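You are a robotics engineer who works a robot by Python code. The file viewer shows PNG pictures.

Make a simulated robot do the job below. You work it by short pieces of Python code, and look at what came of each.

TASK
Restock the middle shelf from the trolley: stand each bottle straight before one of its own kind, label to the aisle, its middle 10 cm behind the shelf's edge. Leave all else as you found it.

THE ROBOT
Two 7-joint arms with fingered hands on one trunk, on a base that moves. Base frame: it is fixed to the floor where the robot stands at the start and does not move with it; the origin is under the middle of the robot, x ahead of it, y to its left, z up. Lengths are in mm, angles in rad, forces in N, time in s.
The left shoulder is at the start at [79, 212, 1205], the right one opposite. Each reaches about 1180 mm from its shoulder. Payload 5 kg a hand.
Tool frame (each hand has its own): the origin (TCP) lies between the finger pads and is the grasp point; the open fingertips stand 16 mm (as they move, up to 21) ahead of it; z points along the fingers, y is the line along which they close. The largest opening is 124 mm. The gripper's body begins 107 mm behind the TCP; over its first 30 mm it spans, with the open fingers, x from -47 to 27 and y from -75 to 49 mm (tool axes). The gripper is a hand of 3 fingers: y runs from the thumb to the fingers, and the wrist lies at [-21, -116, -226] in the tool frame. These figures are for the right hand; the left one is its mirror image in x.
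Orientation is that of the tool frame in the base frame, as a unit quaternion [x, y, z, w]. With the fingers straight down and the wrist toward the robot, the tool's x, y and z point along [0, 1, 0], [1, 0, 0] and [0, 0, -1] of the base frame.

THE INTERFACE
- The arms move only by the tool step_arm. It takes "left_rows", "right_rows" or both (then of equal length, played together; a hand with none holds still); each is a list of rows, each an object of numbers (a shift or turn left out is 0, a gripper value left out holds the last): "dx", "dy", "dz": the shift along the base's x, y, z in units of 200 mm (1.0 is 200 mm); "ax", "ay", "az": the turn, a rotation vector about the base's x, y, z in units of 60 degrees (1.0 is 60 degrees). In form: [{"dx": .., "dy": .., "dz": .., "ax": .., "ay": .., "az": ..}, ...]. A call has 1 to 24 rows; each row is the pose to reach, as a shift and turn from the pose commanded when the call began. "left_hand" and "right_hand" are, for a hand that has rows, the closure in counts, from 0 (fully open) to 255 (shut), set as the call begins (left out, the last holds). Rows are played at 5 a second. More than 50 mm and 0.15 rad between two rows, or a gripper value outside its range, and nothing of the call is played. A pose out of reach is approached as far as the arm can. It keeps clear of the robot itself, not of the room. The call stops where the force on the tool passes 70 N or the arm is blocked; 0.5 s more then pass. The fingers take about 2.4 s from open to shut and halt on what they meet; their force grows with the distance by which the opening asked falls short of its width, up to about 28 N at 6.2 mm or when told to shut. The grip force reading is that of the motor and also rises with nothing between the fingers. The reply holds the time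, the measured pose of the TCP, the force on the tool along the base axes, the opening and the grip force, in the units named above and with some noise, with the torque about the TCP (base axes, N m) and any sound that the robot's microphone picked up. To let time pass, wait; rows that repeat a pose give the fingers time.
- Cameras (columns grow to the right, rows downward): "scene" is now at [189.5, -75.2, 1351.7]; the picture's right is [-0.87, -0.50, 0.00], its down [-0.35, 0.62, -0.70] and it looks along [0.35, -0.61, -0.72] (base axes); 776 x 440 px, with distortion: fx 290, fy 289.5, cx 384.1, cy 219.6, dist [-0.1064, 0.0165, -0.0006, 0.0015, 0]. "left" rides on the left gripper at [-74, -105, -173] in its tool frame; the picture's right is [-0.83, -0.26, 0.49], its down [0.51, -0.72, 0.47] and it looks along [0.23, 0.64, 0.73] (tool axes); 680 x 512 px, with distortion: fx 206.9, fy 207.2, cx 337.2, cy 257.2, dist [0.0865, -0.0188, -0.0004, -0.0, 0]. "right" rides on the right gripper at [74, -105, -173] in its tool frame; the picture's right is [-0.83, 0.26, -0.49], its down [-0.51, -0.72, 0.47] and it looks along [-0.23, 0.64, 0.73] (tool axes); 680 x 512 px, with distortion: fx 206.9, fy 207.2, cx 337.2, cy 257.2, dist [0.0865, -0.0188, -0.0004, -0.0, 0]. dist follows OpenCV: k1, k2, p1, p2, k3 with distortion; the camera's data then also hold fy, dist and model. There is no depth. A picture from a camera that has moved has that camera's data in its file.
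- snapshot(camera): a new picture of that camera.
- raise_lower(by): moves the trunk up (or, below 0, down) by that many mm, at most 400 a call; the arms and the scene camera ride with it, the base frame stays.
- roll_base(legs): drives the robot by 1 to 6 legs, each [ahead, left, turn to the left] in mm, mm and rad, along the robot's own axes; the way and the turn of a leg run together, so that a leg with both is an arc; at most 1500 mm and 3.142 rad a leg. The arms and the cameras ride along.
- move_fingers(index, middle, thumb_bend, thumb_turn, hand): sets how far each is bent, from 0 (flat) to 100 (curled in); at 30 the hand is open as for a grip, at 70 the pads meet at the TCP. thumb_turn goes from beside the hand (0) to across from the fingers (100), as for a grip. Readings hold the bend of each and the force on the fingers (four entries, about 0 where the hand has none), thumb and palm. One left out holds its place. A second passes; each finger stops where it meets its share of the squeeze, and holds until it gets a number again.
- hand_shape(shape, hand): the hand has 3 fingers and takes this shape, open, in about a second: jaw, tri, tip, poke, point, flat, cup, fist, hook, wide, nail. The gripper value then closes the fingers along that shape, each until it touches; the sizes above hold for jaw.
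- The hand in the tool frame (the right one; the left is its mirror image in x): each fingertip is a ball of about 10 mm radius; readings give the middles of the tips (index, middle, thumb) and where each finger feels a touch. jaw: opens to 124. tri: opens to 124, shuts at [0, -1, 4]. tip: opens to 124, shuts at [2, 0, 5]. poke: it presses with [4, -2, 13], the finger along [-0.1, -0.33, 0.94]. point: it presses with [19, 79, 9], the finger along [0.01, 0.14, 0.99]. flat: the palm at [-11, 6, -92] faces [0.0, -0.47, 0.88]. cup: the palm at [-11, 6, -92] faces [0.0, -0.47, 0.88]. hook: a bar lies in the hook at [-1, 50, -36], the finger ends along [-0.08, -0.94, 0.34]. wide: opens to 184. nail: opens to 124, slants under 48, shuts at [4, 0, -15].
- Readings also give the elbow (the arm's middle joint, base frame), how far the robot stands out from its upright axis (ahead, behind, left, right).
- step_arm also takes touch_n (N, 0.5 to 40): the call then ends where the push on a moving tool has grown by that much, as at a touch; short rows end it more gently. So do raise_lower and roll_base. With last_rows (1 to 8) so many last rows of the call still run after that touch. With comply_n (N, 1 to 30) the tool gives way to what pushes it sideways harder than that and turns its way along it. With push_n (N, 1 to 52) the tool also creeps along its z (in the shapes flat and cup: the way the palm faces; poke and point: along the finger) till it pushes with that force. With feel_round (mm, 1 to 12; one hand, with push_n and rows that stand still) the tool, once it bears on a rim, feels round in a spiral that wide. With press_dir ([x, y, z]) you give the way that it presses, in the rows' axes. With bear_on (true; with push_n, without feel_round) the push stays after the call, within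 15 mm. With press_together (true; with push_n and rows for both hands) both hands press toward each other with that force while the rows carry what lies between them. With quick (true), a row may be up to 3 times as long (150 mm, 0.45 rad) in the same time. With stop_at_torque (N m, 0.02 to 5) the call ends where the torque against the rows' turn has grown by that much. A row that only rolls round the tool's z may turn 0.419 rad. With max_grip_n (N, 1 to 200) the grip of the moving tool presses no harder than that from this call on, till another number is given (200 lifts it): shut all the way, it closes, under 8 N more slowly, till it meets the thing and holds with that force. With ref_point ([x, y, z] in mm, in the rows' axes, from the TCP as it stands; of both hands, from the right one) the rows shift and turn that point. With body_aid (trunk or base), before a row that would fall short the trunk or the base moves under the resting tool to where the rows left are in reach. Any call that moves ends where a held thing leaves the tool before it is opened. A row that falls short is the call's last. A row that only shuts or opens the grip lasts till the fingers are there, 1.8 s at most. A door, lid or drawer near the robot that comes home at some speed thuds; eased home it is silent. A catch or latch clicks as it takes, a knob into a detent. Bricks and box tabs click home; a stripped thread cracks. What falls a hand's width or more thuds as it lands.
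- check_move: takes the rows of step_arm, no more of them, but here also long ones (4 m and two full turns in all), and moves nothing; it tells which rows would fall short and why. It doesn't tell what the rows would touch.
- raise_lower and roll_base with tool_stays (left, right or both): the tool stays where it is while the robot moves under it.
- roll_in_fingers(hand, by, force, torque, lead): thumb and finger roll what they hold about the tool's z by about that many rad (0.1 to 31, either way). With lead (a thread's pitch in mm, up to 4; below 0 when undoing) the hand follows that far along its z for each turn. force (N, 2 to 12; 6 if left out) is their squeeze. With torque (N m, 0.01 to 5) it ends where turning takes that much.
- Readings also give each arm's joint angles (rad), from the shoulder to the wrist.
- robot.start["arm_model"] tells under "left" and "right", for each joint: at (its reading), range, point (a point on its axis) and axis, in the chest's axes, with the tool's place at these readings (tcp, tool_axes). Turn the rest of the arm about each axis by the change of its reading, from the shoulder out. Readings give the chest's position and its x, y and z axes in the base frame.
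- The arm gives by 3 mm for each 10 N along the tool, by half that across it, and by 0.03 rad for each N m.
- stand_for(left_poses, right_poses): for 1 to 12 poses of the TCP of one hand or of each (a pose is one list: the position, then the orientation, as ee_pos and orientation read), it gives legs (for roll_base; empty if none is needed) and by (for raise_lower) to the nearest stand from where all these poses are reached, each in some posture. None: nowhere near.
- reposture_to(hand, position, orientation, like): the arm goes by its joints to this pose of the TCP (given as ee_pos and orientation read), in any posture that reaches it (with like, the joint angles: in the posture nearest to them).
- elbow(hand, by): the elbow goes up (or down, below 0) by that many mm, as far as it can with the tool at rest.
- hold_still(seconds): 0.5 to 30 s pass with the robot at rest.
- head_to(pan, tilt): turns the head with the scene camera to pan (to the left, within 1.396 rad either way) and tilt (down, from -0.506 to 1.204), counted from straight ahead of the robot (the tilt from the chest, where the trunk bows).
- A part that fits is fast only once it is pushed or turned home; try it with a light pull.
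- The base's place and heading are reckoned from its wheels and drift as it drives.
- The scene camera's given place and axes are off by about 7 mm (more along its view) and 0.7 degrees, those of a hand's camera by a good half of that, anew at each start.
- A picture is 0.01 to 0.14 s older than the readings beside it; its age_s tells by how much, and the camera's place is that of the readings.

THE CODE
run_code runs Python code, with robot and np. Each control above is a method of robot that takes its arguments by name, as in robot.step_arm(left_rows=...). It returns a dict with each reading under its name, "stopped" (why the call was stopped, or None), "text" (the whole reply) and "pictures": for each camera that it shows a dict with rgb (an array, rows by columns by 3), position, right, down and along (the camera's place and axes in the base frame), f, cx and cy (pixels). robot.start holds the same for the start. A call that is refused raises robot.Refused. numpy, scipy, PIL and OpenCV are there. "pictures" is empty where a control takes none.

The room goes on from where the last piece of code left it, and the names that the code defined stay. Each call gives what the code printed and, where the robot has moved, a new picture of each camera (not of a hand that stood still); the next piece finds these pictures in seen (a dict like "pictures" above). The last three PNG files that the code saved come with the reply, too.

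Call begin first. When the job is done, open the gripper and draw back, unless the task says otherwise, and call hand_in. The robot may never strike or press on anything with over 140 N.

Request:
begin()

```text
The code runs in /workdir/runs/start0.
time: 0.0
left_ee_pos: [508.6, -2.3, 1265.9]
left_orientation: [0.706, 0.708, 0.0, 0.0]
left_force: [0.3, 0.4, 0.2]
left_ft_torque: [-0.02, -0.03, 0.01]
left_finger_gap: 123.8
left_grasp_force: 0.0
left_shape: jaw
left_bend: [30.0, 30.0, 30.0, 97.0]
left_finger forces: [0.0, 0.0, 0.0, 0.0, 0.0, 0.0]
left_fingertips: [[-10.0, 71.5, 3.9], [16.1, 70.9, 4.8], [0.1, -72.2, 1.4]]
left_joint angles: [2.351, 0.518, -1.068, 2.239, 1.484, -2.011, 1.62]
left_elbow: [488.1, 421.1, 1333.0]
right_ee_pos: [786.6, -16.5, 1218.1]
right_orientation: [0.707, 0.707, 0.0, 0.0]
right_force: [-0.2, -1.0, 0.1]
right_ft_torque: [0.03, 0.0, -0.01]
right_finger_gap: 123.7
right_grasp_force: 0.1
right_shape: jaw
right_bend: [30.0, 30.0, 30.0, 97.0]
right_finger forces: [0.0, 0.0, 0.0, 0.1, 0.0, 0.0]
right_fingertips: [[9.2, 71.1, 4.6], [-16.0, 72.5, 5.3], [0.3, -71.6, 1.9]]
right_joint angles: [1.892, 0.305, -0.747, 1.702, 0.749, -2.011, 0.853]
right_elbow: [537.2, -330.2, 1142.1]
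trunk travel left (down, up): [-400.0, 163.0]
robot x, y, heading: [-0.4, -1.8, -0.001]
stands out: [881.0, 271.0, 509.0, 421.0]
chest position: [61.5, -0.5, 1214.5]
chest axes: [[0.8687, 0.0, -0.4954], [0.0, 1.0, 0.0], [0.4954, 0.0, 0.8687]]
head pan, tilt: [-1.052, 0.798]
at 0 s; pictures: scene, right, left
```

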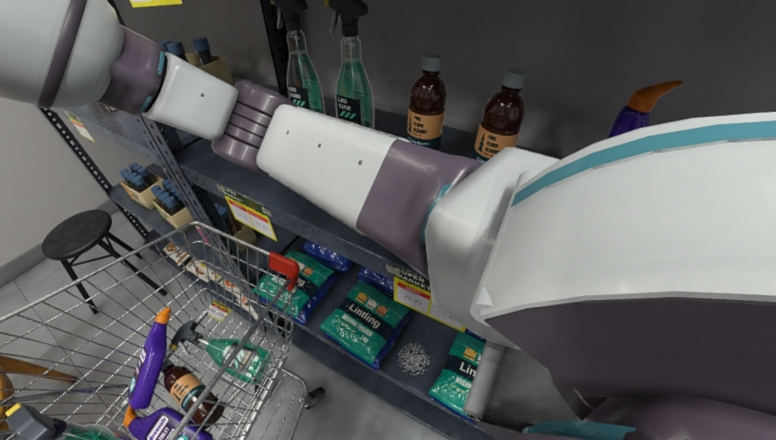

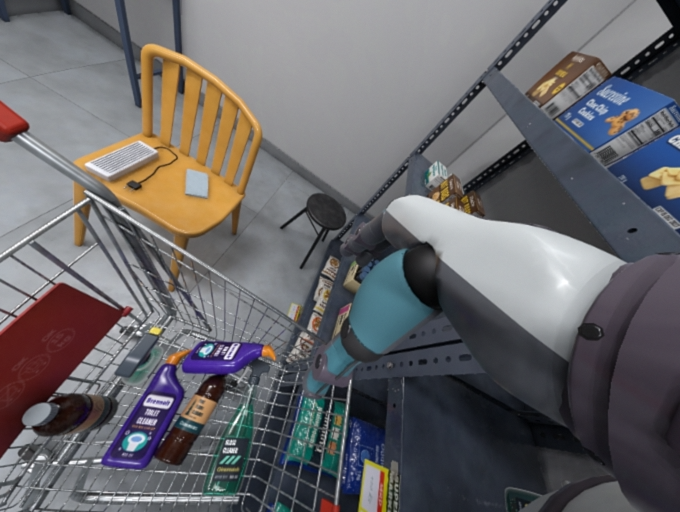

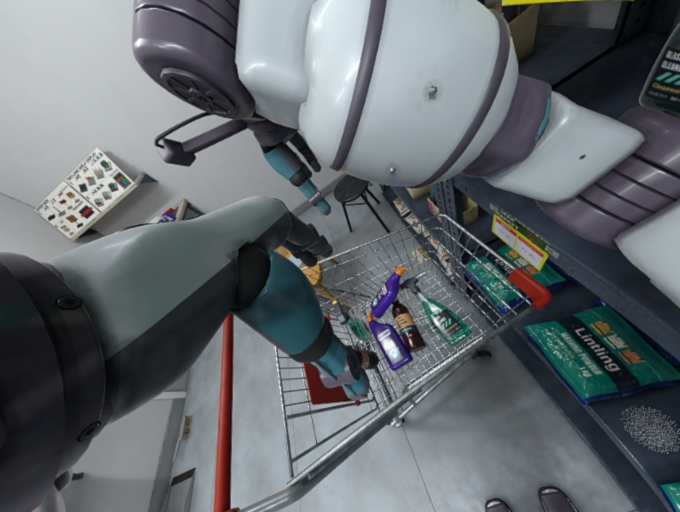

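```python
import json
s=robot.start
print([k for k in s])
print(json.dumps(s['arm_model'],default=str))
for k,v in s['pictures'].items():
    print(k,{a:(b if a!='rgb' else b.shape) for a,b in v.items()})
import os; print(os.getcwd(), os.listdir('.'))
```

```text
['stopped', 'text', 'time', 'left_ee_pos', 'left_orientation', 'left_force', 'left_ft_torque', 'left_finger_gap', 'left_grasp_force', 'left_shape', 'left_bend', 'left_finger forces', 'left_fingertips', 'left_joint angles', 'left_elbow', 'right_ee_pos', 'right_orientation', 'right_force', 'right_ft_torque', 'right_finger_gap', 'right_grasp_force', 'right_shape', 'right_bend', 'right_finger forces', 'right_fingertips', 'right_joint angles', 'right_elbow', 'trunk travel left (down, up)', 'robot x, y, heading', 'stands out', 'chest position', 'chest axes', 'head pan, tilt', 'pictures', 'arm_model']
{"left": {"at": [2.35043, 0.51766, -1.06797, 2.23943, 1.4837, -2.0101, 1.61914], "range": [[-1.15192, 2.96706], [-0.40143, 2.56563], [-2.56563, 2.56563], [0.03491, 2.51327], [-2.86234, 2.86234], [-2.00713, 2.00713], [-3.00197, 3.00197]], "point": [[20.0, 127.9, 0.0], [20.0, 211.7, 0.0], [108.7, 282.8, 87.7], [314.5, 421.1, 315.5], [273.7, 290.4, 365.4], [151.5, 18.8, 404.3], [202.0, 18.8, 382.5]], "axis": [[0.0, -1.0, 0.0], [-0.703, 0.0, 0.7111], [-0.618, -0.4949, -0.6109], [0.7856, -0.4188, -0.4554], [0.407, 0.9042, -0.1294], [-0.3959, 0.047, -0.9171], [-0.9181, -0.0004, 0.3964]], "slides": [false, false, false, false, false, false, false], "tcp": [363.7, -2.5, 265.6], "tool_axes": [[-0.0009, 1.0, -0.0011], [0.8691, 0.0014, 0.4947], [0.4947, -0.0005, -0.8691]]}, "right": {"at": [1.89124, 0.30526, -0.74752, 1.70187, 0.74944, -2.0101, 0.85364], "range": [[-1.15192, 2.96706], [-0.40143, 2.56563], [-2.56563, 2.56563], [0.03491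, 2.51327], [-2.86234, 2.86234], [-2.00713, 2.00713], [-3.00197, 3.00197]], "point": [[20.0, -128.0, 0.0], [20.0, -211.7, 0.0], [149.9, -254.9, 43.1], [451.7, -332.2, 171.0], [461.9, -243.5, 286.3], [415.3, -38.6, 500.9], [465.8, -38.6, 479.1]], "axis": [[0.0, -1.0, 0.0], [0.315, 0.0, -0.9491], [0.9052, -0.3005, 0.3004], [-0.4233, -0.6995, 0.5758], [-0.1551, 0.6821, 0.7146], [0.2982, -0.6573, 0.6921], [0.9184, -0.0001, -0.3957]], "slides": [false, false, false, false, false, false, false], "tcp": [627.6, -17.3, 362.3], "tool_axes": [[0.0001, 1.0, 0.0001], [0.8687, -0.0001, 0.4953], [0.4953, 0.0, -0.8687]]}}
scene {'position': array([ 189.5,  -75.2, 1351.7]), 'right': array([-0.8688, -0.4952,  0.    ]), 'down': array([-0.3542,  0.6213, -0.6989]), 'along': array([ 0.3461, -0.6072, -0.7152]), 'f': 290.0, 'cx': 384.1, 'cy': 219.6, 'fy': 289.5, 'dist': array([-0.1064,  0.0165, -0.0006,  0.0015,  0.    ]), 'model': 'radial', 'age_s': 0.096, 'rgb': (440, 776, 3)}
right {'position': array([ 681.1,   57. , 1392.5]), 'right': array([ 0.2613, -0.8301,  0.4926]), 'down': array([-0.7214, -0.507 , -0.4718]), 'along': array([ 0.6415, -0.232 , -0.7313]), 'f': 206.9, 'cx': 337.2, 'cy': 257.2, 'fy': 207.2, 'dist': array([ 0.0865, -0.0188, -0.0004, -0.    ,  0.    ]), 'model': 'radial', 'age_s': 0.104, 'rgb': (512, 680, 3)}
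left {'position': array([ 404.3,  -74.7, 1438.8]), 'right': array([-0.2609, -0.8307, -0.4917]), 'down': array([-0.7224,  0.5059, -0.4714]), 'along': array([ 0.6403,  0.2322, -0.7321]), 'f': 206.9, 'cx': 337.2, 'cy': 257.2, 'fy': 207.2, 'dist': array([ 0.0865, -0.0188, -0.0004, -0.    ,  0.    ]), 'model': 'radial', 'age_s': 0.107, 'rgb': (512, 680, 3)}
/workdir/runs/start0 ['now.json', '.link', '.new', '.mark', '.shown', 'printed.txt', 'pics']
at 0 s; pictures: none, as the robot has not moved
```

```python
import cv2, time
from PIL import Image
from scipy.spatial.transform import Rotation as R
np.set_printoptions(precision=3,suppress=True,linewidth=160)
def K(c): return np.array([[c['f'],0,c['cx']],[0,c.get('fy',c['f']),c['cy']],[0,0,1.]])
def Rc(c): return np.array([c['right'],c['down'],c['along']]).T
def ray(c,u,v):
    p=cv2.undistortPointsIter(np.array([[[u,v]]],float),K(c),np.array(c['dist'],float),None,None,(3,100,1e-9))[0,0]
    d=Rc(c)@np.array([p[0],p[1],1]); return d/np.linalg.norm(d)
def proj(c,P):
    P=np.atleast_2d(np.array(P,float)); q=(P-c['position'])@Rc(c)
    return cv2.projectPoints(q,np.zeros(3),np.zeros(3),K(c),np.array(c['dist'],float))[0][:,0]
def hit(c,u,v,ax,val):
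    d=ray(c,u,v); return c['position']+d*(val-c['position'][ax])/d[ax]
def tri(*obs):
    A=np.zeros((3,3));b=np.zeros(3);L=[]
    for c,u,v in obs:
        d=ray(c,u,v);M=np.eye(3)-np.outer(d,d);A+=M;b+=M@c['position'];L.append((M,c['position']))
    P=np.linalg.solve(A,b); return P,np.array([np.linalg.norm(M@(P-p)) for M,p in L])
def save(c,name,box=None,s=2,grid=True):
    im=c['rgb'] if isinstance(c,dict) else c
    x0,y0,x1,y1=box or (0,0,im.shape[1],im.shape[0])
    o=cv2.resize(np.ascontiguousarray(im[y0:y1,x0:x1]),None,fx=s,fy=s,interpolation=cv2.INTER_CUBIC)
    if grid:
        st=50 if s<3.5 else 20
        for x in range((x0//st+1)*st,x1,st):
            X=int((x-x0+.5)*s); cv2.line(o,(X,0),(X,8),(255,255,0),1); cv2.putText(o,str(x),(X-12,20),0,.4,(255,255,0),1)
        for y in range((y0//st+1)*st,y1,st):
            Y=int((y-y0+.5)*s); cv2.line(o,(0,Y),(8,Y),(255,255,0),1); cv2.putText(o,str(y),(10,Y+4),0,.4,(255,255,0),1)
    Image.fromarray(o).save(name+'.png')
P={}
P['s0']=s['pictures']['scene'];P['r0']=s['pictures']['right'];P['l0']=s['pictures']['left']
r=robot.head_to(pan=0,tilt=0.5)
print(r['text']); print(r['pictures'].keys())
r=robot.snapshot(camera='scene'); print(r.keys()); P['s1']=r['pictures']['scene']
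save(P['s1'],'a')
save(P['r0'],'b',(0,260,360,512),4)
```

```text
time: 1.7
left_ee_pos: [508.6, -2.3, 1265.9]
left_orientation: [0.706, 0.708, 0.0, 0.0]
left_force: [-0.1, 0.1, 0.0]
left_ft_torque: [0.03, 0.03, 0.0]
left_finger_gap: 123.8
left_grasp_force: 0.1
left_shape: jaw
left_bend: [30.0, 30.0, 30.0, 97.0]
left_finger forces: [0.0, 0.1, 0.1, 0.0, 0.0, 0.0]
left_fingertips: [[-10.0, 71.5, 3.9], [16.1, 70.9, 4.8], [0.1, -72.2, 1.4]]
left_joint angles: [2.351, 0.518, -1.068, 2.239, 1.484, -2.011, 1.62]
left_elbow: [488.1, 421.1, 1333.0]
right_ee_pos: [786.6, -16.5, 1218.1]
right_orientation: [0.707, 0.707, 0.0, 0.0]
right_force: [0.6, 0.3, -0.9]
right_ft_torque: [0.02, 0.02, -0.01]
right_finger_gap: 123.6
right_grasp_force: 0.1
right_shape: jaw
right_bend: [30.0, 30.0, 30.0, 97.0]
right_finger forces: [0.0, 0.0, 0.1, 0.1, 0.1, 0.0]
right_fingertips: [[9.2, 71.1, 4.6], [-16.0, 72.5, 5.3], [0.3, -71.6, 1.9]]
right_joint angles: [1.892, 0.305, -0.747, 1.702, 0.749, -2.011, 0.853]
right_elbow: [537.2, -330.2, 1142.1]
trunk travel left (down, up): [-400.0, 163.0]
robot x, y, heading: [-0.4, -1.8, -0.001]
stands out: [881.0, 271.0, 509.0, 421.0]
chest position: [61.4, -0.5, 1214.5]
chest axes: [[0.8687, 0.0, -0.4954], [0.0, 1.0, 0.0], [0.4954, 0.0, 0.8687]]
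head pan, tilt: [0.002, 0.499]
dict_keys([])
dict_keys(['stopped', 'text', 'taken', 'pictures'])
at 2 s; pictures: scene, a.png, b.png
```

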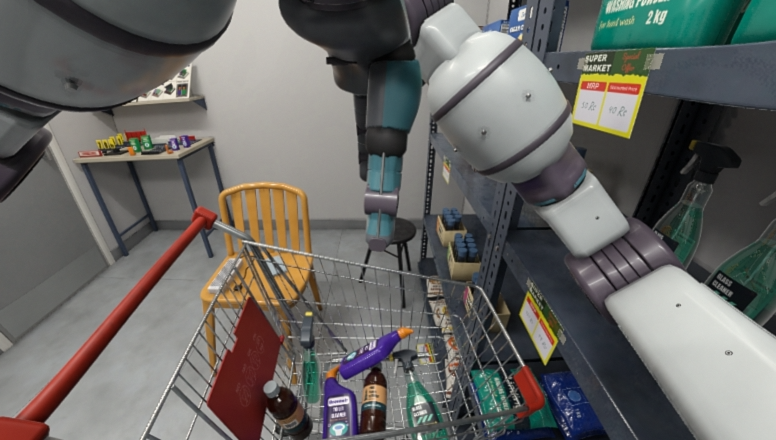

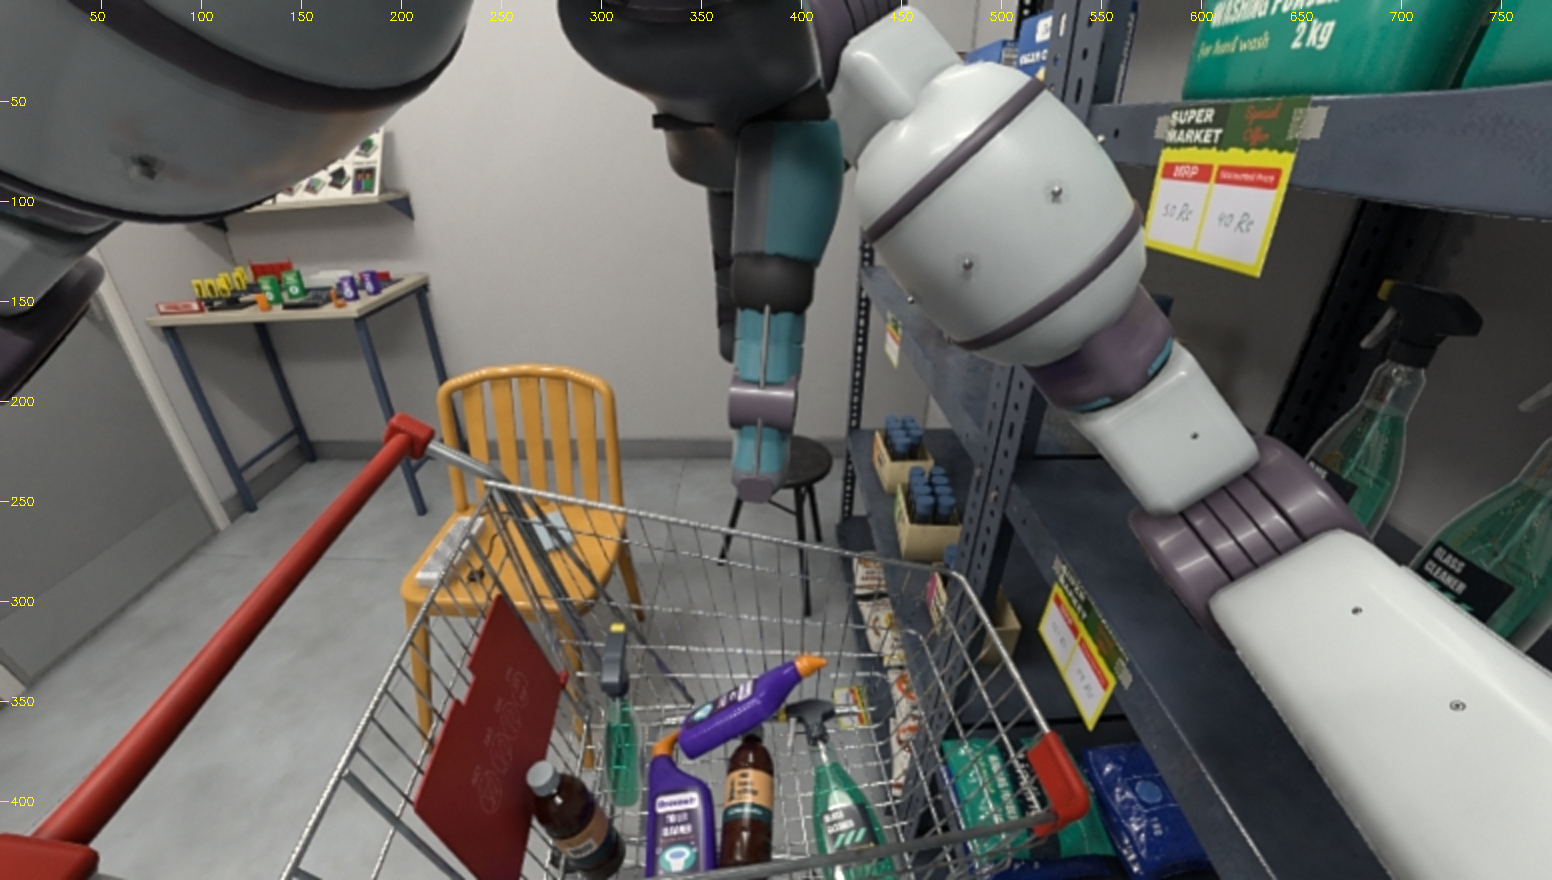

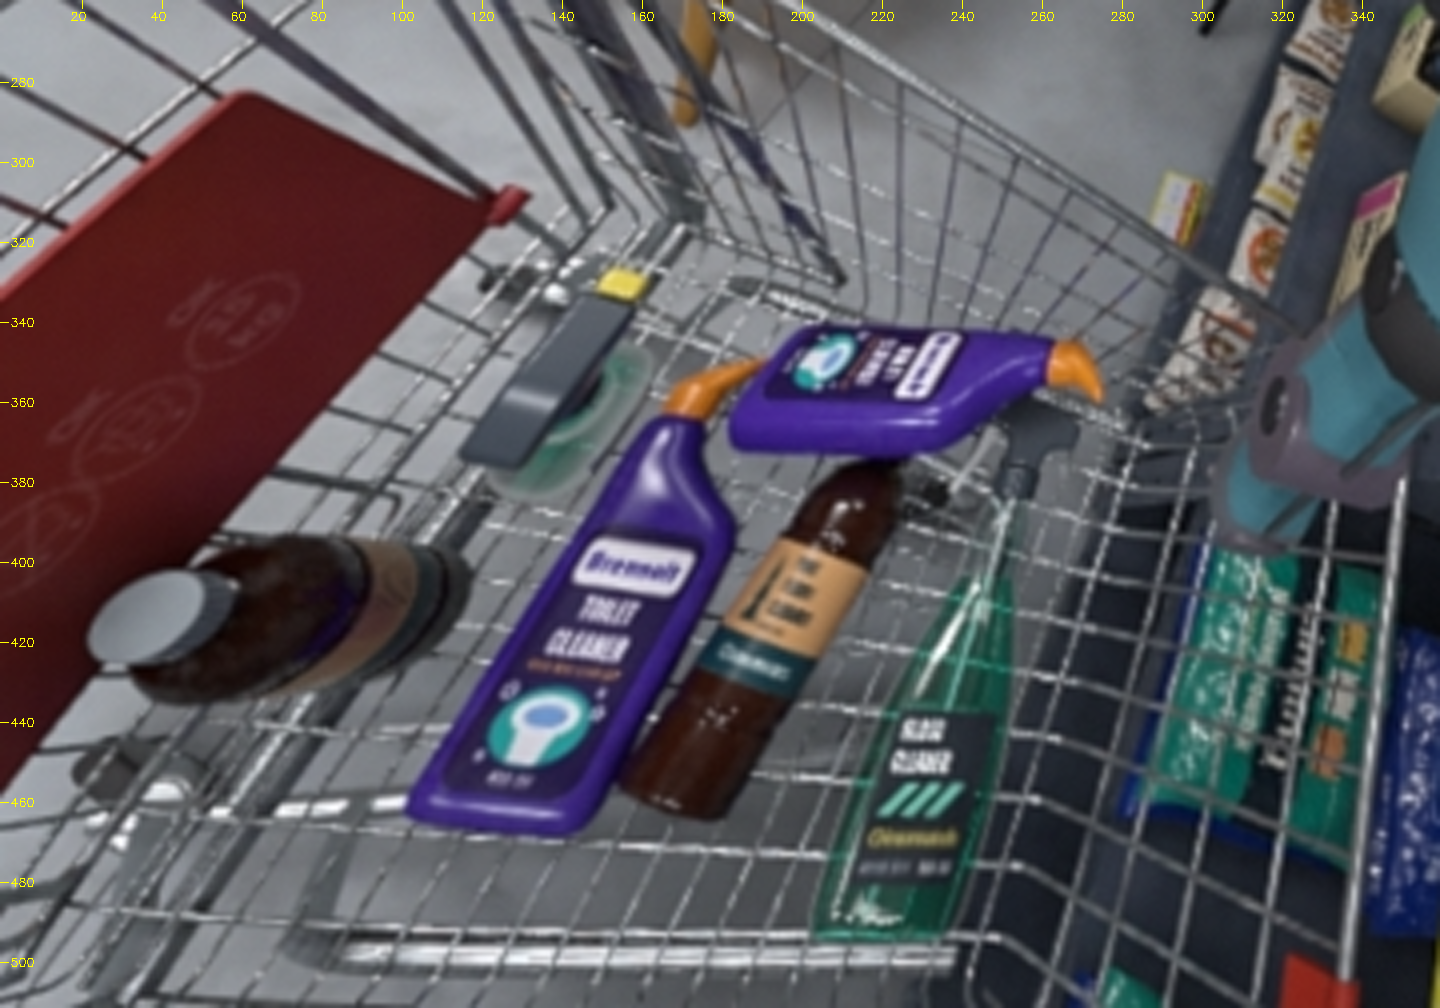

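```python
def look(pan,tilt,name=None):
    robot.head_to(pan=pan,tilt=tilt)
    c=robot.snapshot(camera='scene')['pictures']['scene']
    if name: P[name]=c
    return c
def snap(cam,name=None):
    c=robot.snapshot(camera=cam)['pictures'][cam]
    if name: P[name]=c
    return c
c=look(0,0.95,'s2'); save(c,'a'); print({a:b for a,b in c.items() if a!='rgb'})
c=look(-1.39,0.2,'s3'); save(c,'b')
c=look(-0.8,0.1,'s4'); save(c,'c')
```

```text
{'position': array([ 224.1,    0.1, 1339.1]), 'right': array([ 0.002, -1.   ,  0.   ]), 'down': array([-0.813, -0.001, -0.582]), 'along': array([ 0.582,  0.001, -0.813]), 'f': 290.0, 'cx': 384.1, 'cy': 219.6, 'fy': 289.5, 'dist': array([-0.106,  0.017, -0.001,  0.002,  0.   ]), 'model': 'radial', 'age_s': 0.103}
at 6 s; pictures: scene, a.png, b.png, c.png
```

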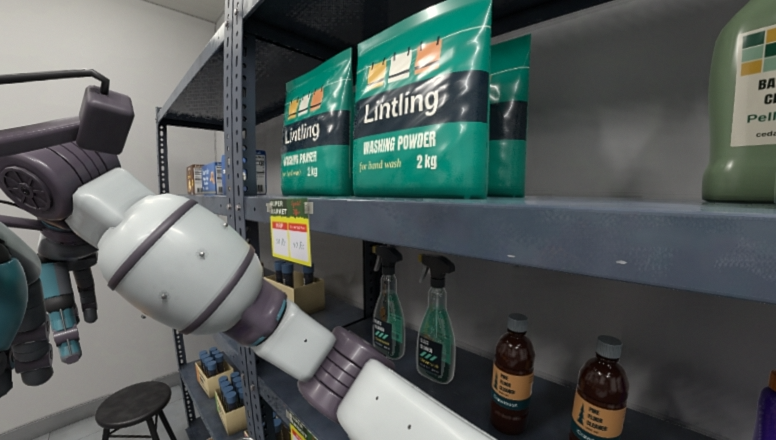

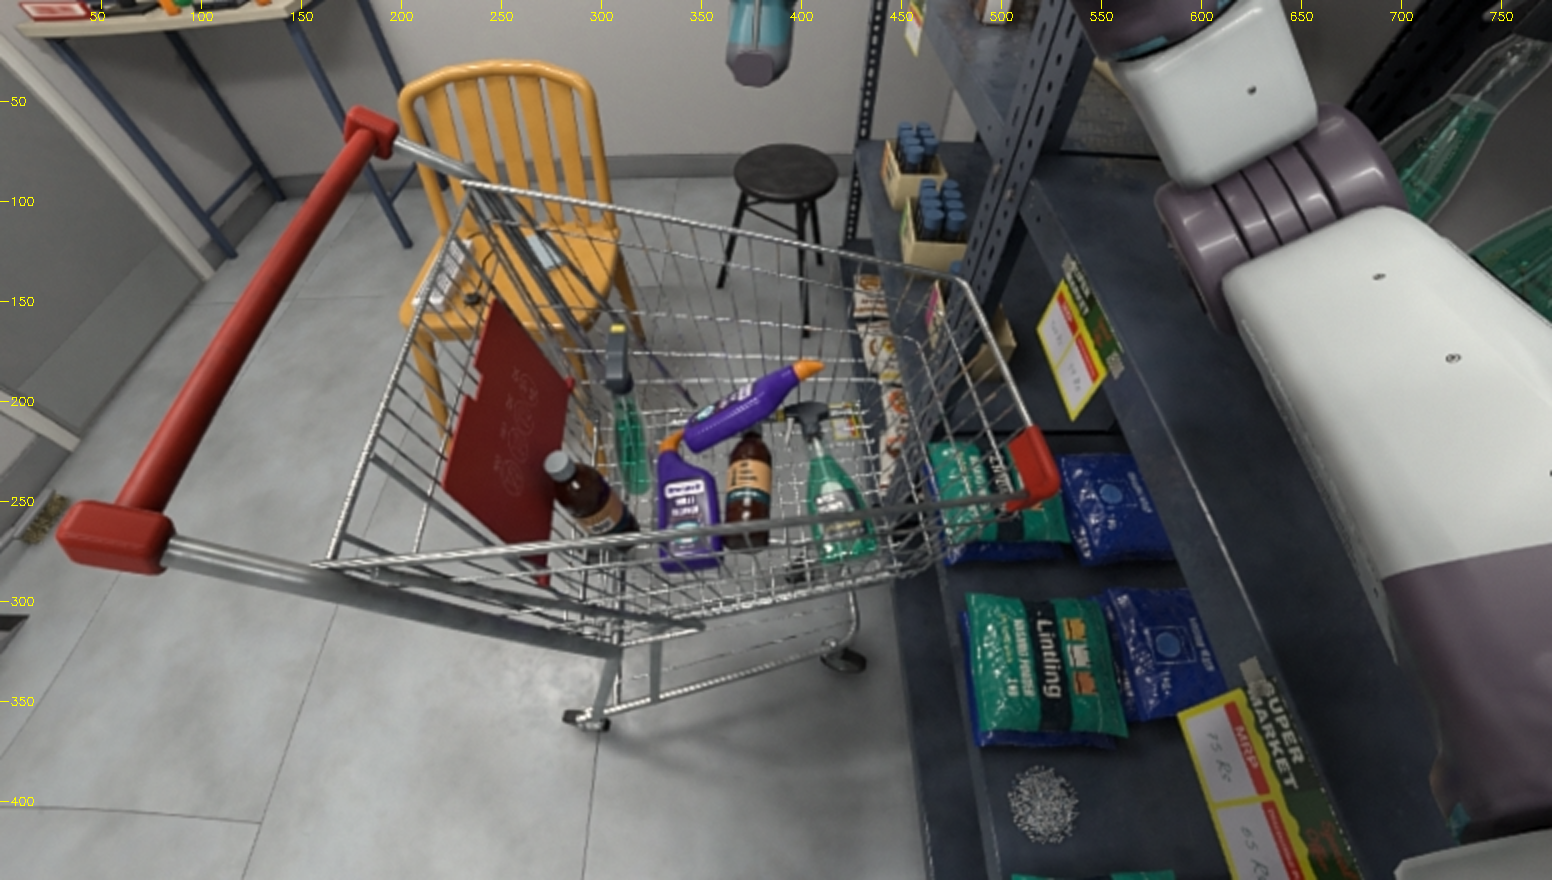

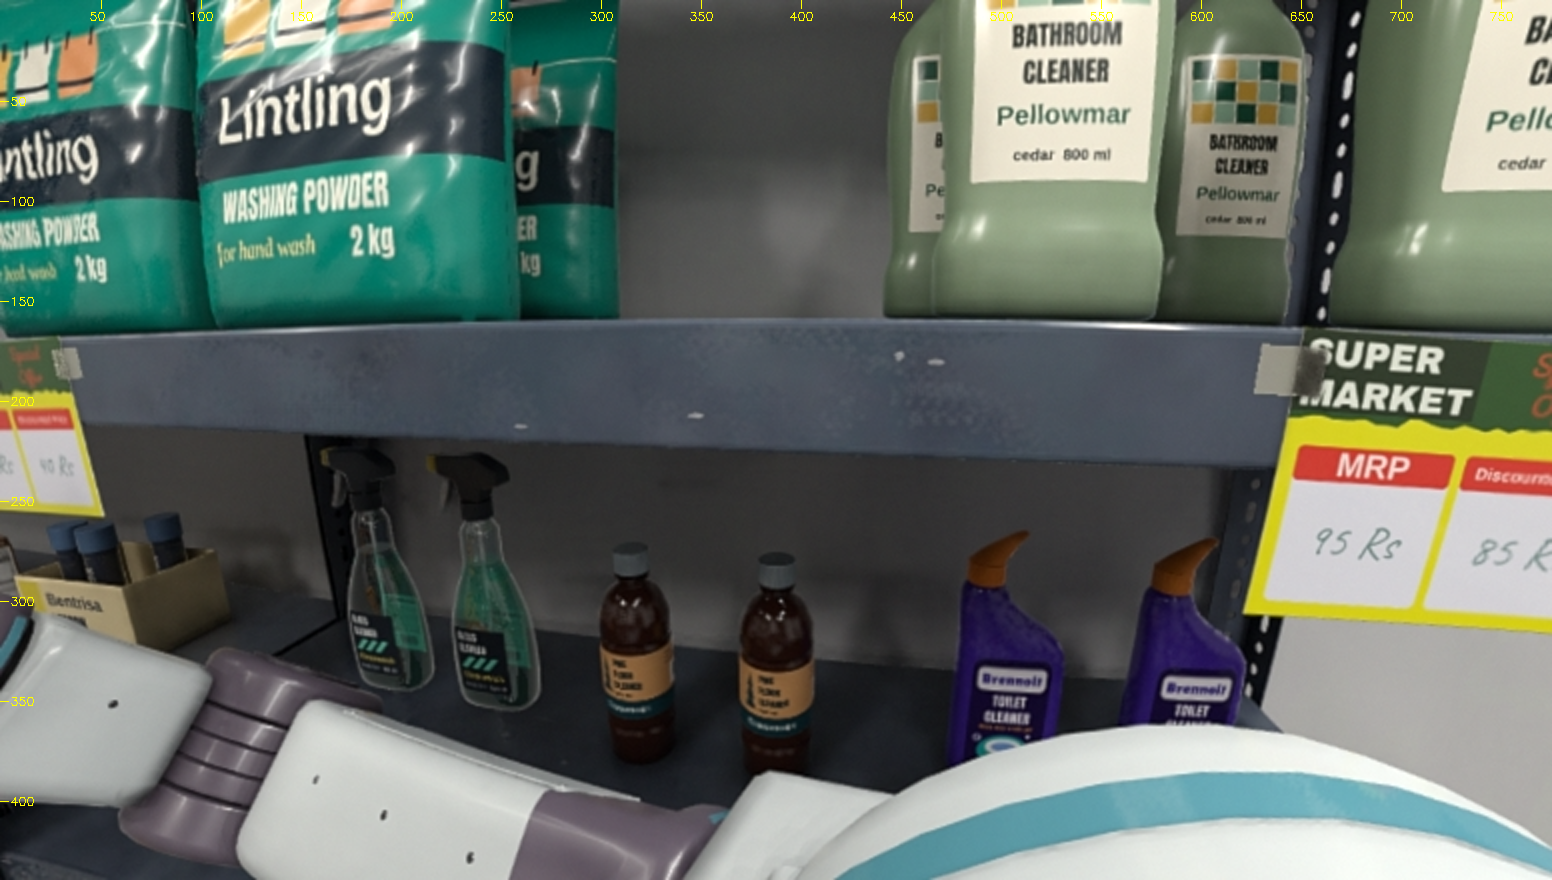

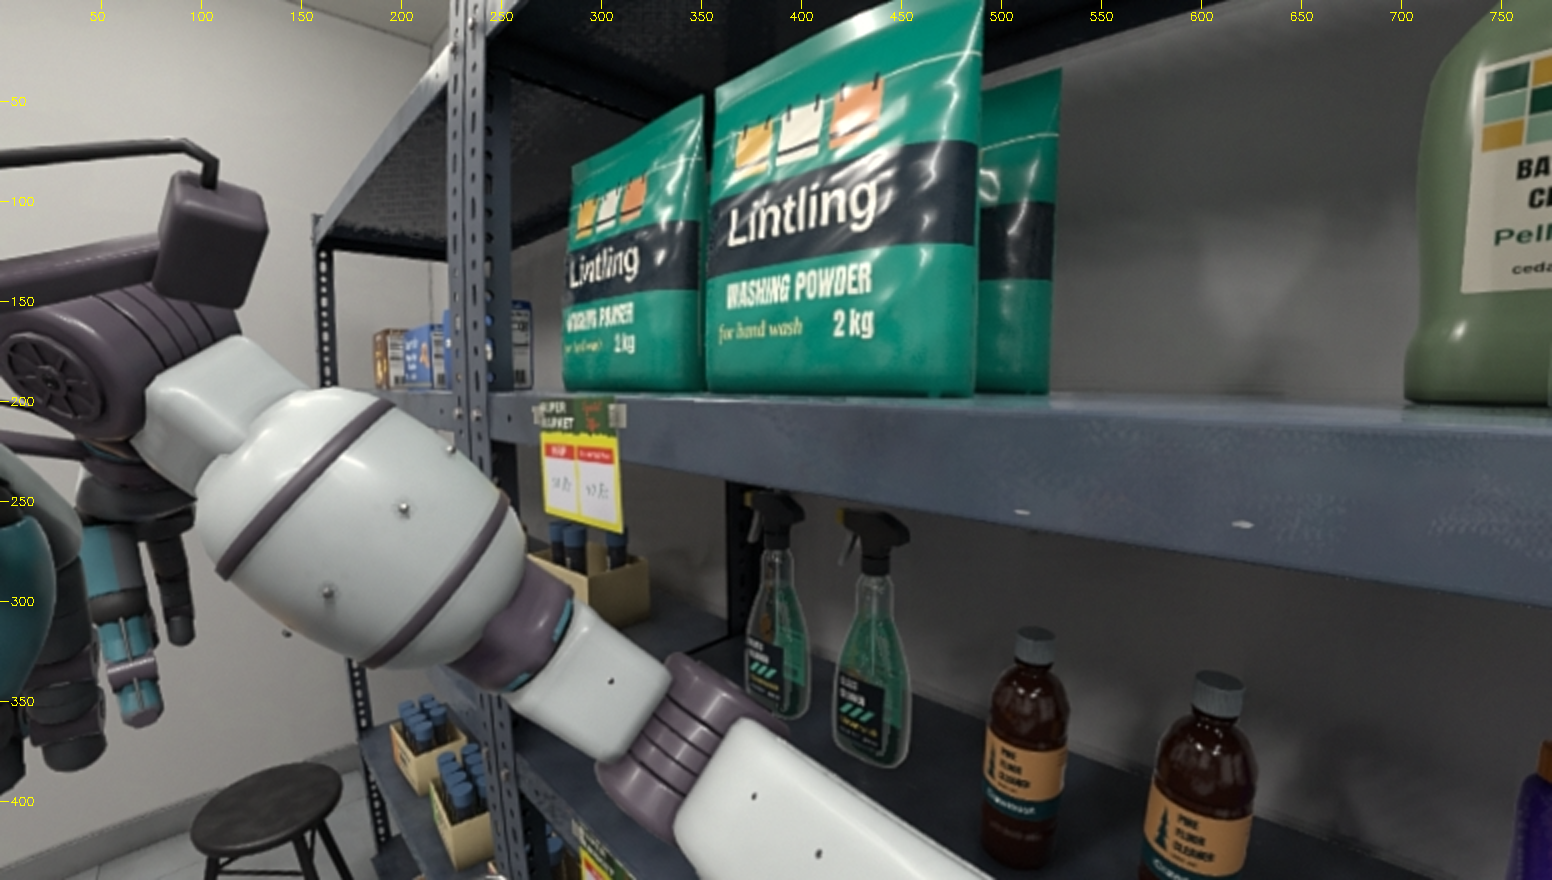

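```python
save(P['s2'],'a',(200,120,540,340),4.5)
save(P['l0'],'b',(260,190,570,440),4.5)
save(P['r0'],'c',None,2)
print('tip',tri((P['s2'],411,183),(P['r0'],274,360),(P['l0'],404,268)))
print('nozzle',tri((P['s2'],309,164),(P['r0'],154,330)))
print('cap',tri((P['s2'],278,230),(P['r0'],38,413)))
print('purple corner',tri((P['s2'],330,285),(P['r0'],101,462),(P['l0'],391,370)))
print('purple neck',tri((P['s2'],334,225),(P['r0'],170,363),(P['l0'],371,320)))
for k in ['s3','s4']: print({a:b for a,b in P[k].items() if a in('position','along')})
print('cap3',tri((P['s3'],315,273),(P['s4'],517,315),(P['s0'],432,58)))
print('cap4',tri((P['s3'],388,278),(P['s4'],610,338),(P['s0'],514,72)))
```

```text
tip (array([815.36 , -81.685, 706.554]), array([4.754, 4.118, 4.604]))
nozzle (array([759.429, 187.264, 832.145]), array([3.378, 3.378]))
cap (array([606.91 , 253.138, 759.824]), array([5.337, 5.337]))
purple corner (array([545.86 , 147.592, 582.914]), array([6.233, 5.866, 6.559]))
purple neck (array([739.08 , 152.117, 592.257]), array([6.183, 2.187, 6.301]))
{'position': array([ 165. ,  -99.5, 1409.1]), 'along': array([ 0.178, -0.963, -0.201])}
{'position': array([ 216.3,  -72. , 1419.5]), 'along': array([ 0.692, -0.715, -0.1  ])}
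cap3 (array([ 371.518, -549.747, 1212.762]), array([1.663, 1.511, 1.432]))
cap4 (array([ 238.423, -538.419, 1218.827]), array([1.359, 2.915, 2.415]))
at 6 s; pictures: a.png, b.png, c.png
```

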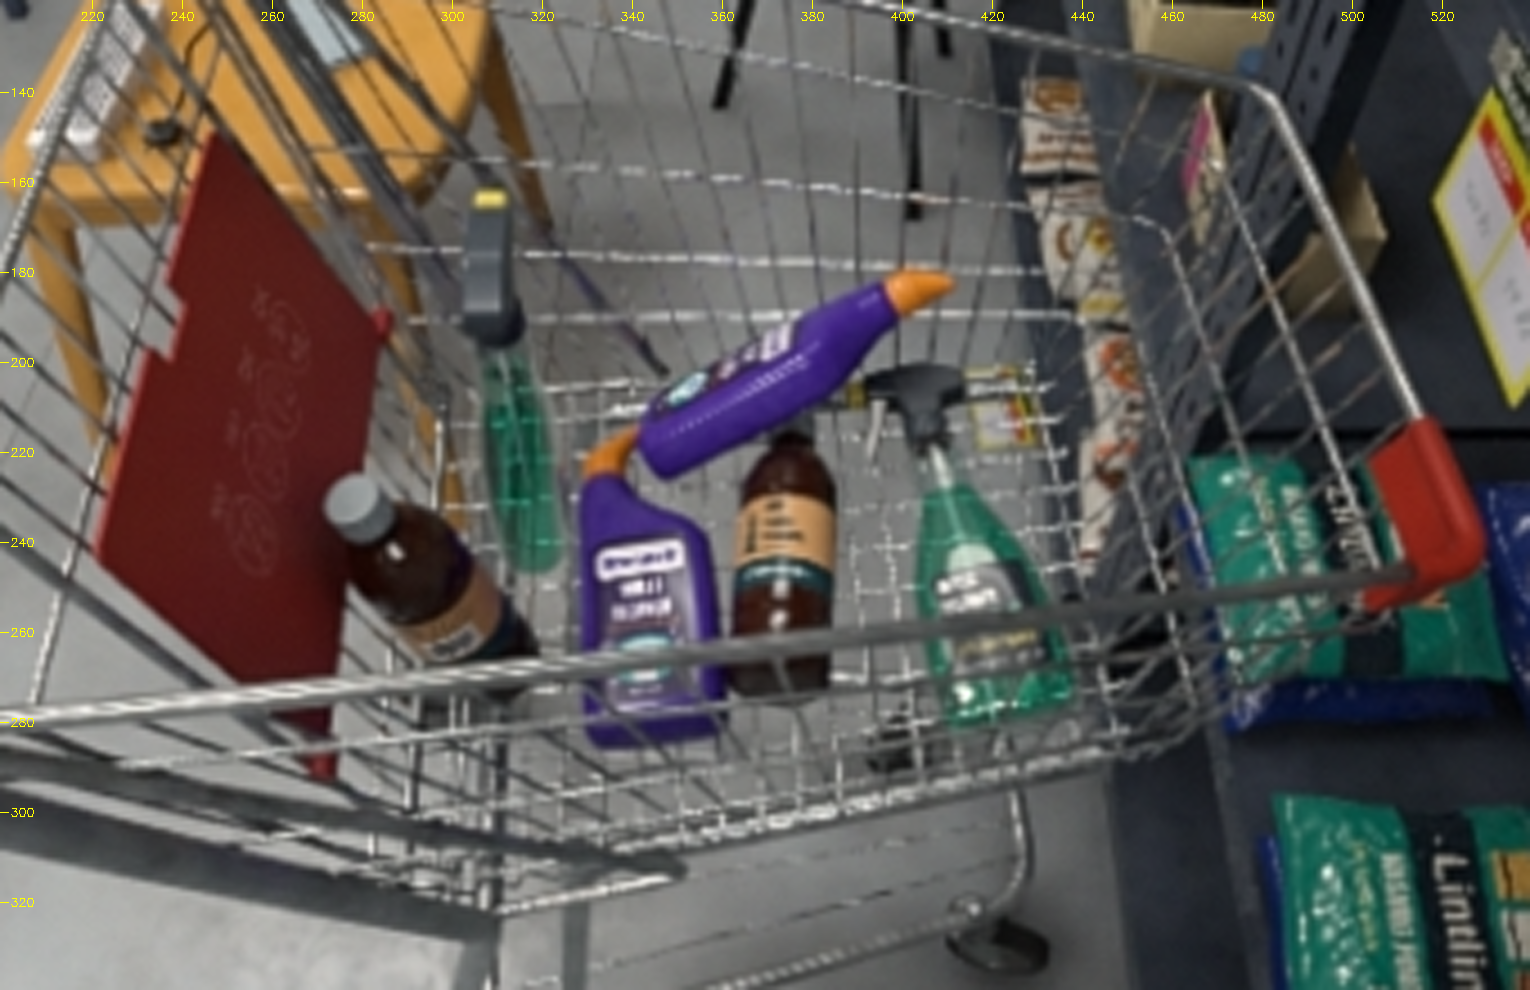

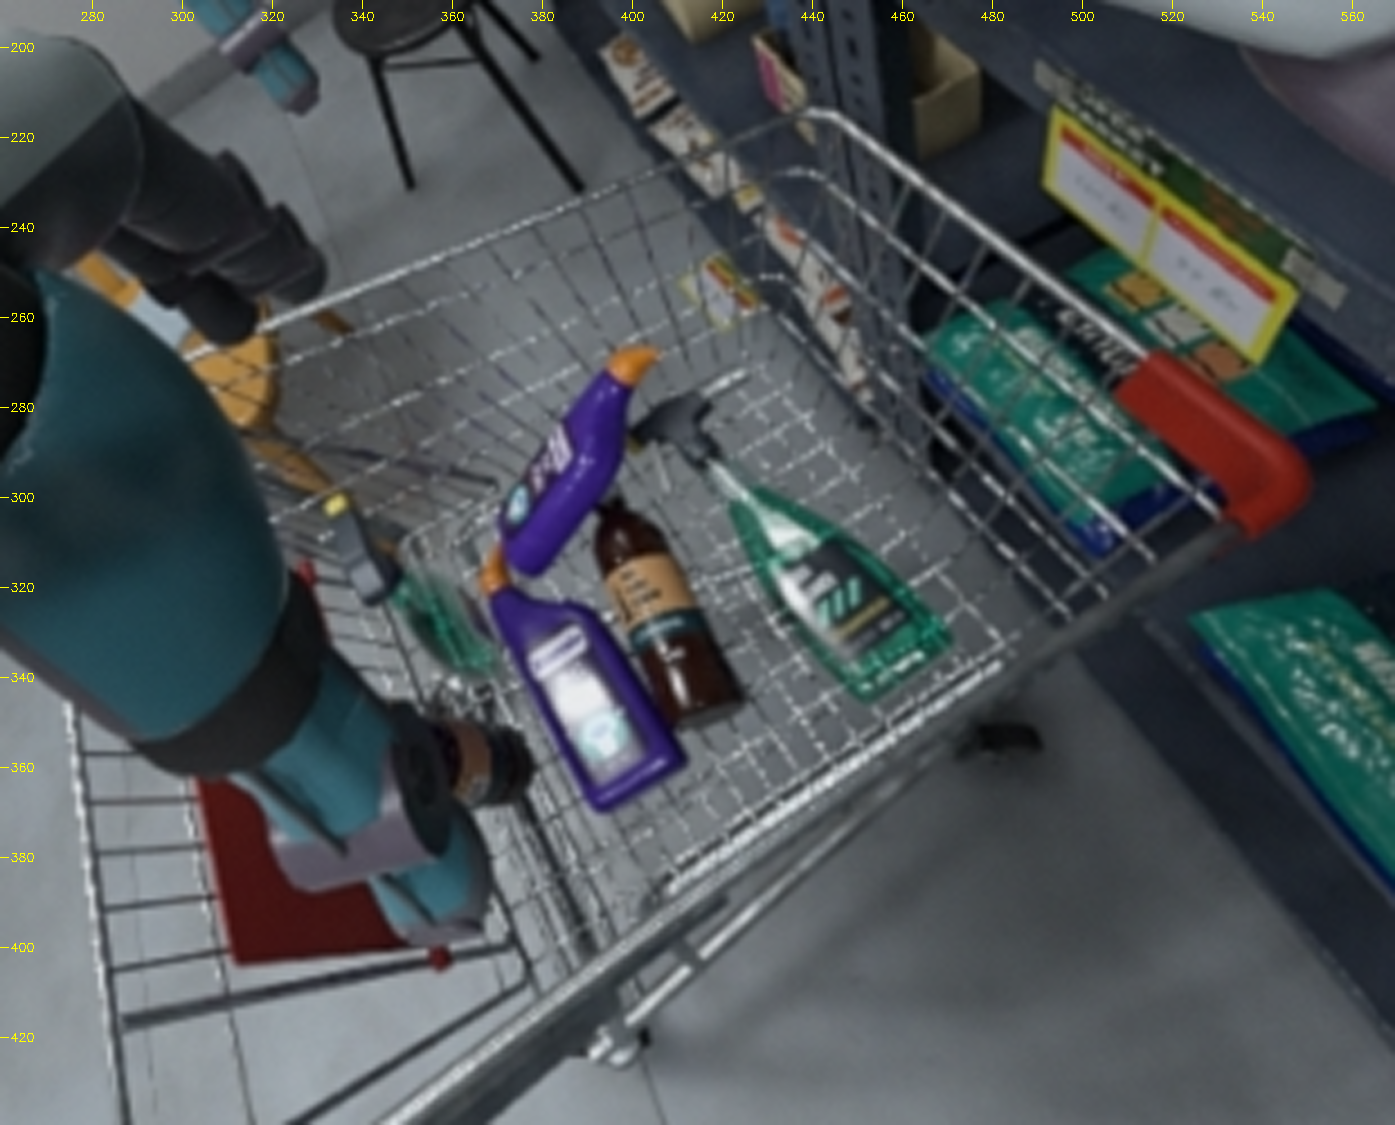

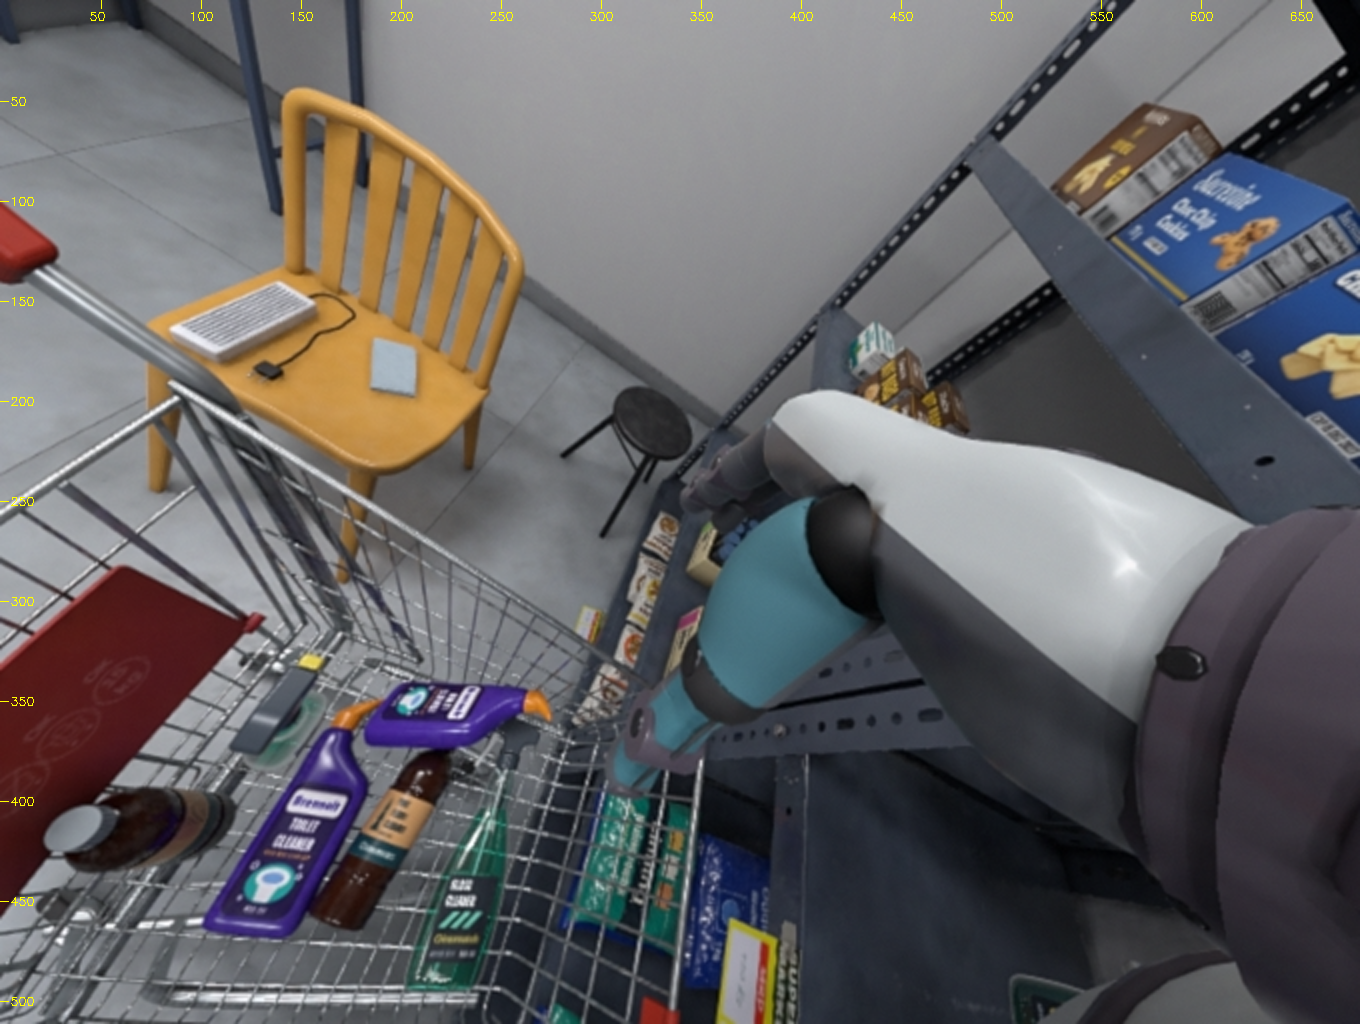

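```python
s2,l0,r0,s0,s1,s3,s4=[P[k] for k in 's2 l0 r0 s0 s1 s3 s4'.split()]
print('front far',tri((s2,480,139),(l0,442,215),(s1,479,287)))
print('front near',tri((s2,526,243),(l0,548,297),(s0,297,270)))
print('red end',tri((s2,514,213),(l0,517,269),(r0,332,499)))
print('rear far',tri((s2,233,91),(r0,87,193)))
print('rear near',tri((s2,163,283),(l0,290,478)))
print('handle far',tri((s2,185,66),(r0,5,120)))
print('flap hinge far',tri((s2,284,191),(r0,126,310),(l0,328,316)))
print('flap top far',tri((s2,247,150),(r0,60,283)))
print('flap hinge near',tri((s2,271,291),(l0,357,402)))
print('tag a',tri((s2,531,139),(l0,494,213),(r0,364,459)))
print('tag b',tri((s2,519,164),(l0,491,230),(r0,358,512)))
print('tag c',tri((s2,536,209),(l0,539,270),(s0,276,241)))
print('tag d',tri((s2,553,187),(l0,548,254),(s0,269,217)))
print('shelf corner',tri((s2,516,92),(r0,402,377)))
print('top tag bl',tri((s1,572,123),(s4,271,256)), tri((s1,629,138),(s4,311,266),(s3,51,258)))
print('glass base',tri((s2,411,281),(l0,452,345),(r0,204,493)),tri((s2,438,275),(l0,471,331),(r0,236,494)))
print('brown base',tri((s2,373,274),(l0,417,348),(r0,168,461)))
print('purple2 base',tri((s2,346,225),(l0,377,317),(r0,183,371)))
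```

```text
front far (array([ 853.491, -263.22 ,  834.763]), array([3.666, 3.079, 1.828]))
front near (array([ 525.768, -291.669,  836.629]), array([1.097, 3.131, 3.582]))
red end (array([ 612.753, -297.813,  817.103]), array([3.444, 5.756, 4.24 ]))
rear far (array([889.407, 377.427, 963.212]), array([4.763, 4.763]))
rear near (array([392.678, 355.568, 925.442]), array([2.029, 2.029]))
handle far (array([ 900.528,  475.195, 1026.569]), array([10.462, 10.462]))
flap hinge far (array([800.715, 297.579, 684.468]), array([7.491, 3.426, 6.105]))
flap top far (array([769.083, 336.082, 872.174]), array([5.026, 5.026]))
flap hinge near (array([498.9  , 291.8  , 635.148]), array([1.87, 1.87]))
tag a (array([ 687.203, -287.393,  962.362]), array([13.713, 13.54 , 26.89 ]))
tag b (array([ 634.789, -259.595,  966.783]), array([10.164, 19.553, 10.552]))
tag c (array([ 559.764, -291.43 ,  910.536]), array([2.84 , 2.129, 3.302]))
tag d (array([ 559.213, -295.218,  974.629]), array([2.814, 0.899, 2.544]))
shelf corner (array([ 828.856, -300.189,  995.576]), array([2.334, 2.334]))
top tag bl (array([ 657.698, -268.09 , 1314.12 ]), array([1.83, 1.83])) (array([ 560.278, -281.55 , 1315.207]), array([0.587, 0.382, 0.21 ]))
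glass base (array([543.342, -77.565, 613.176]), array([6.364, 3.259, 4.775])) (array([ 556.179, -148.409,  623.672]), array([4.945, 4.672, 2.945]))
brown base (array([573.521,  27.307, 597.211]), array([6.311, 6.321, 4.958]))
purple2 base (array([730.883, 114.115, 608.068]), array([5.188, 5.195, 4.027]))
at 6 s; pictures: none, as the robot has not moved
```

```python
c=look(1.39,0.75,'s5'); save(c,'a',s=1.5)
c=look(0.6,1.2,'s6'); save(c,'b',s=1.5)
c=look(-0.6,1.2,'s7'); save(c,'c',s=1.5)
```

```text
at 12 s; pictures: scene, a.png, b.png, c.png
```

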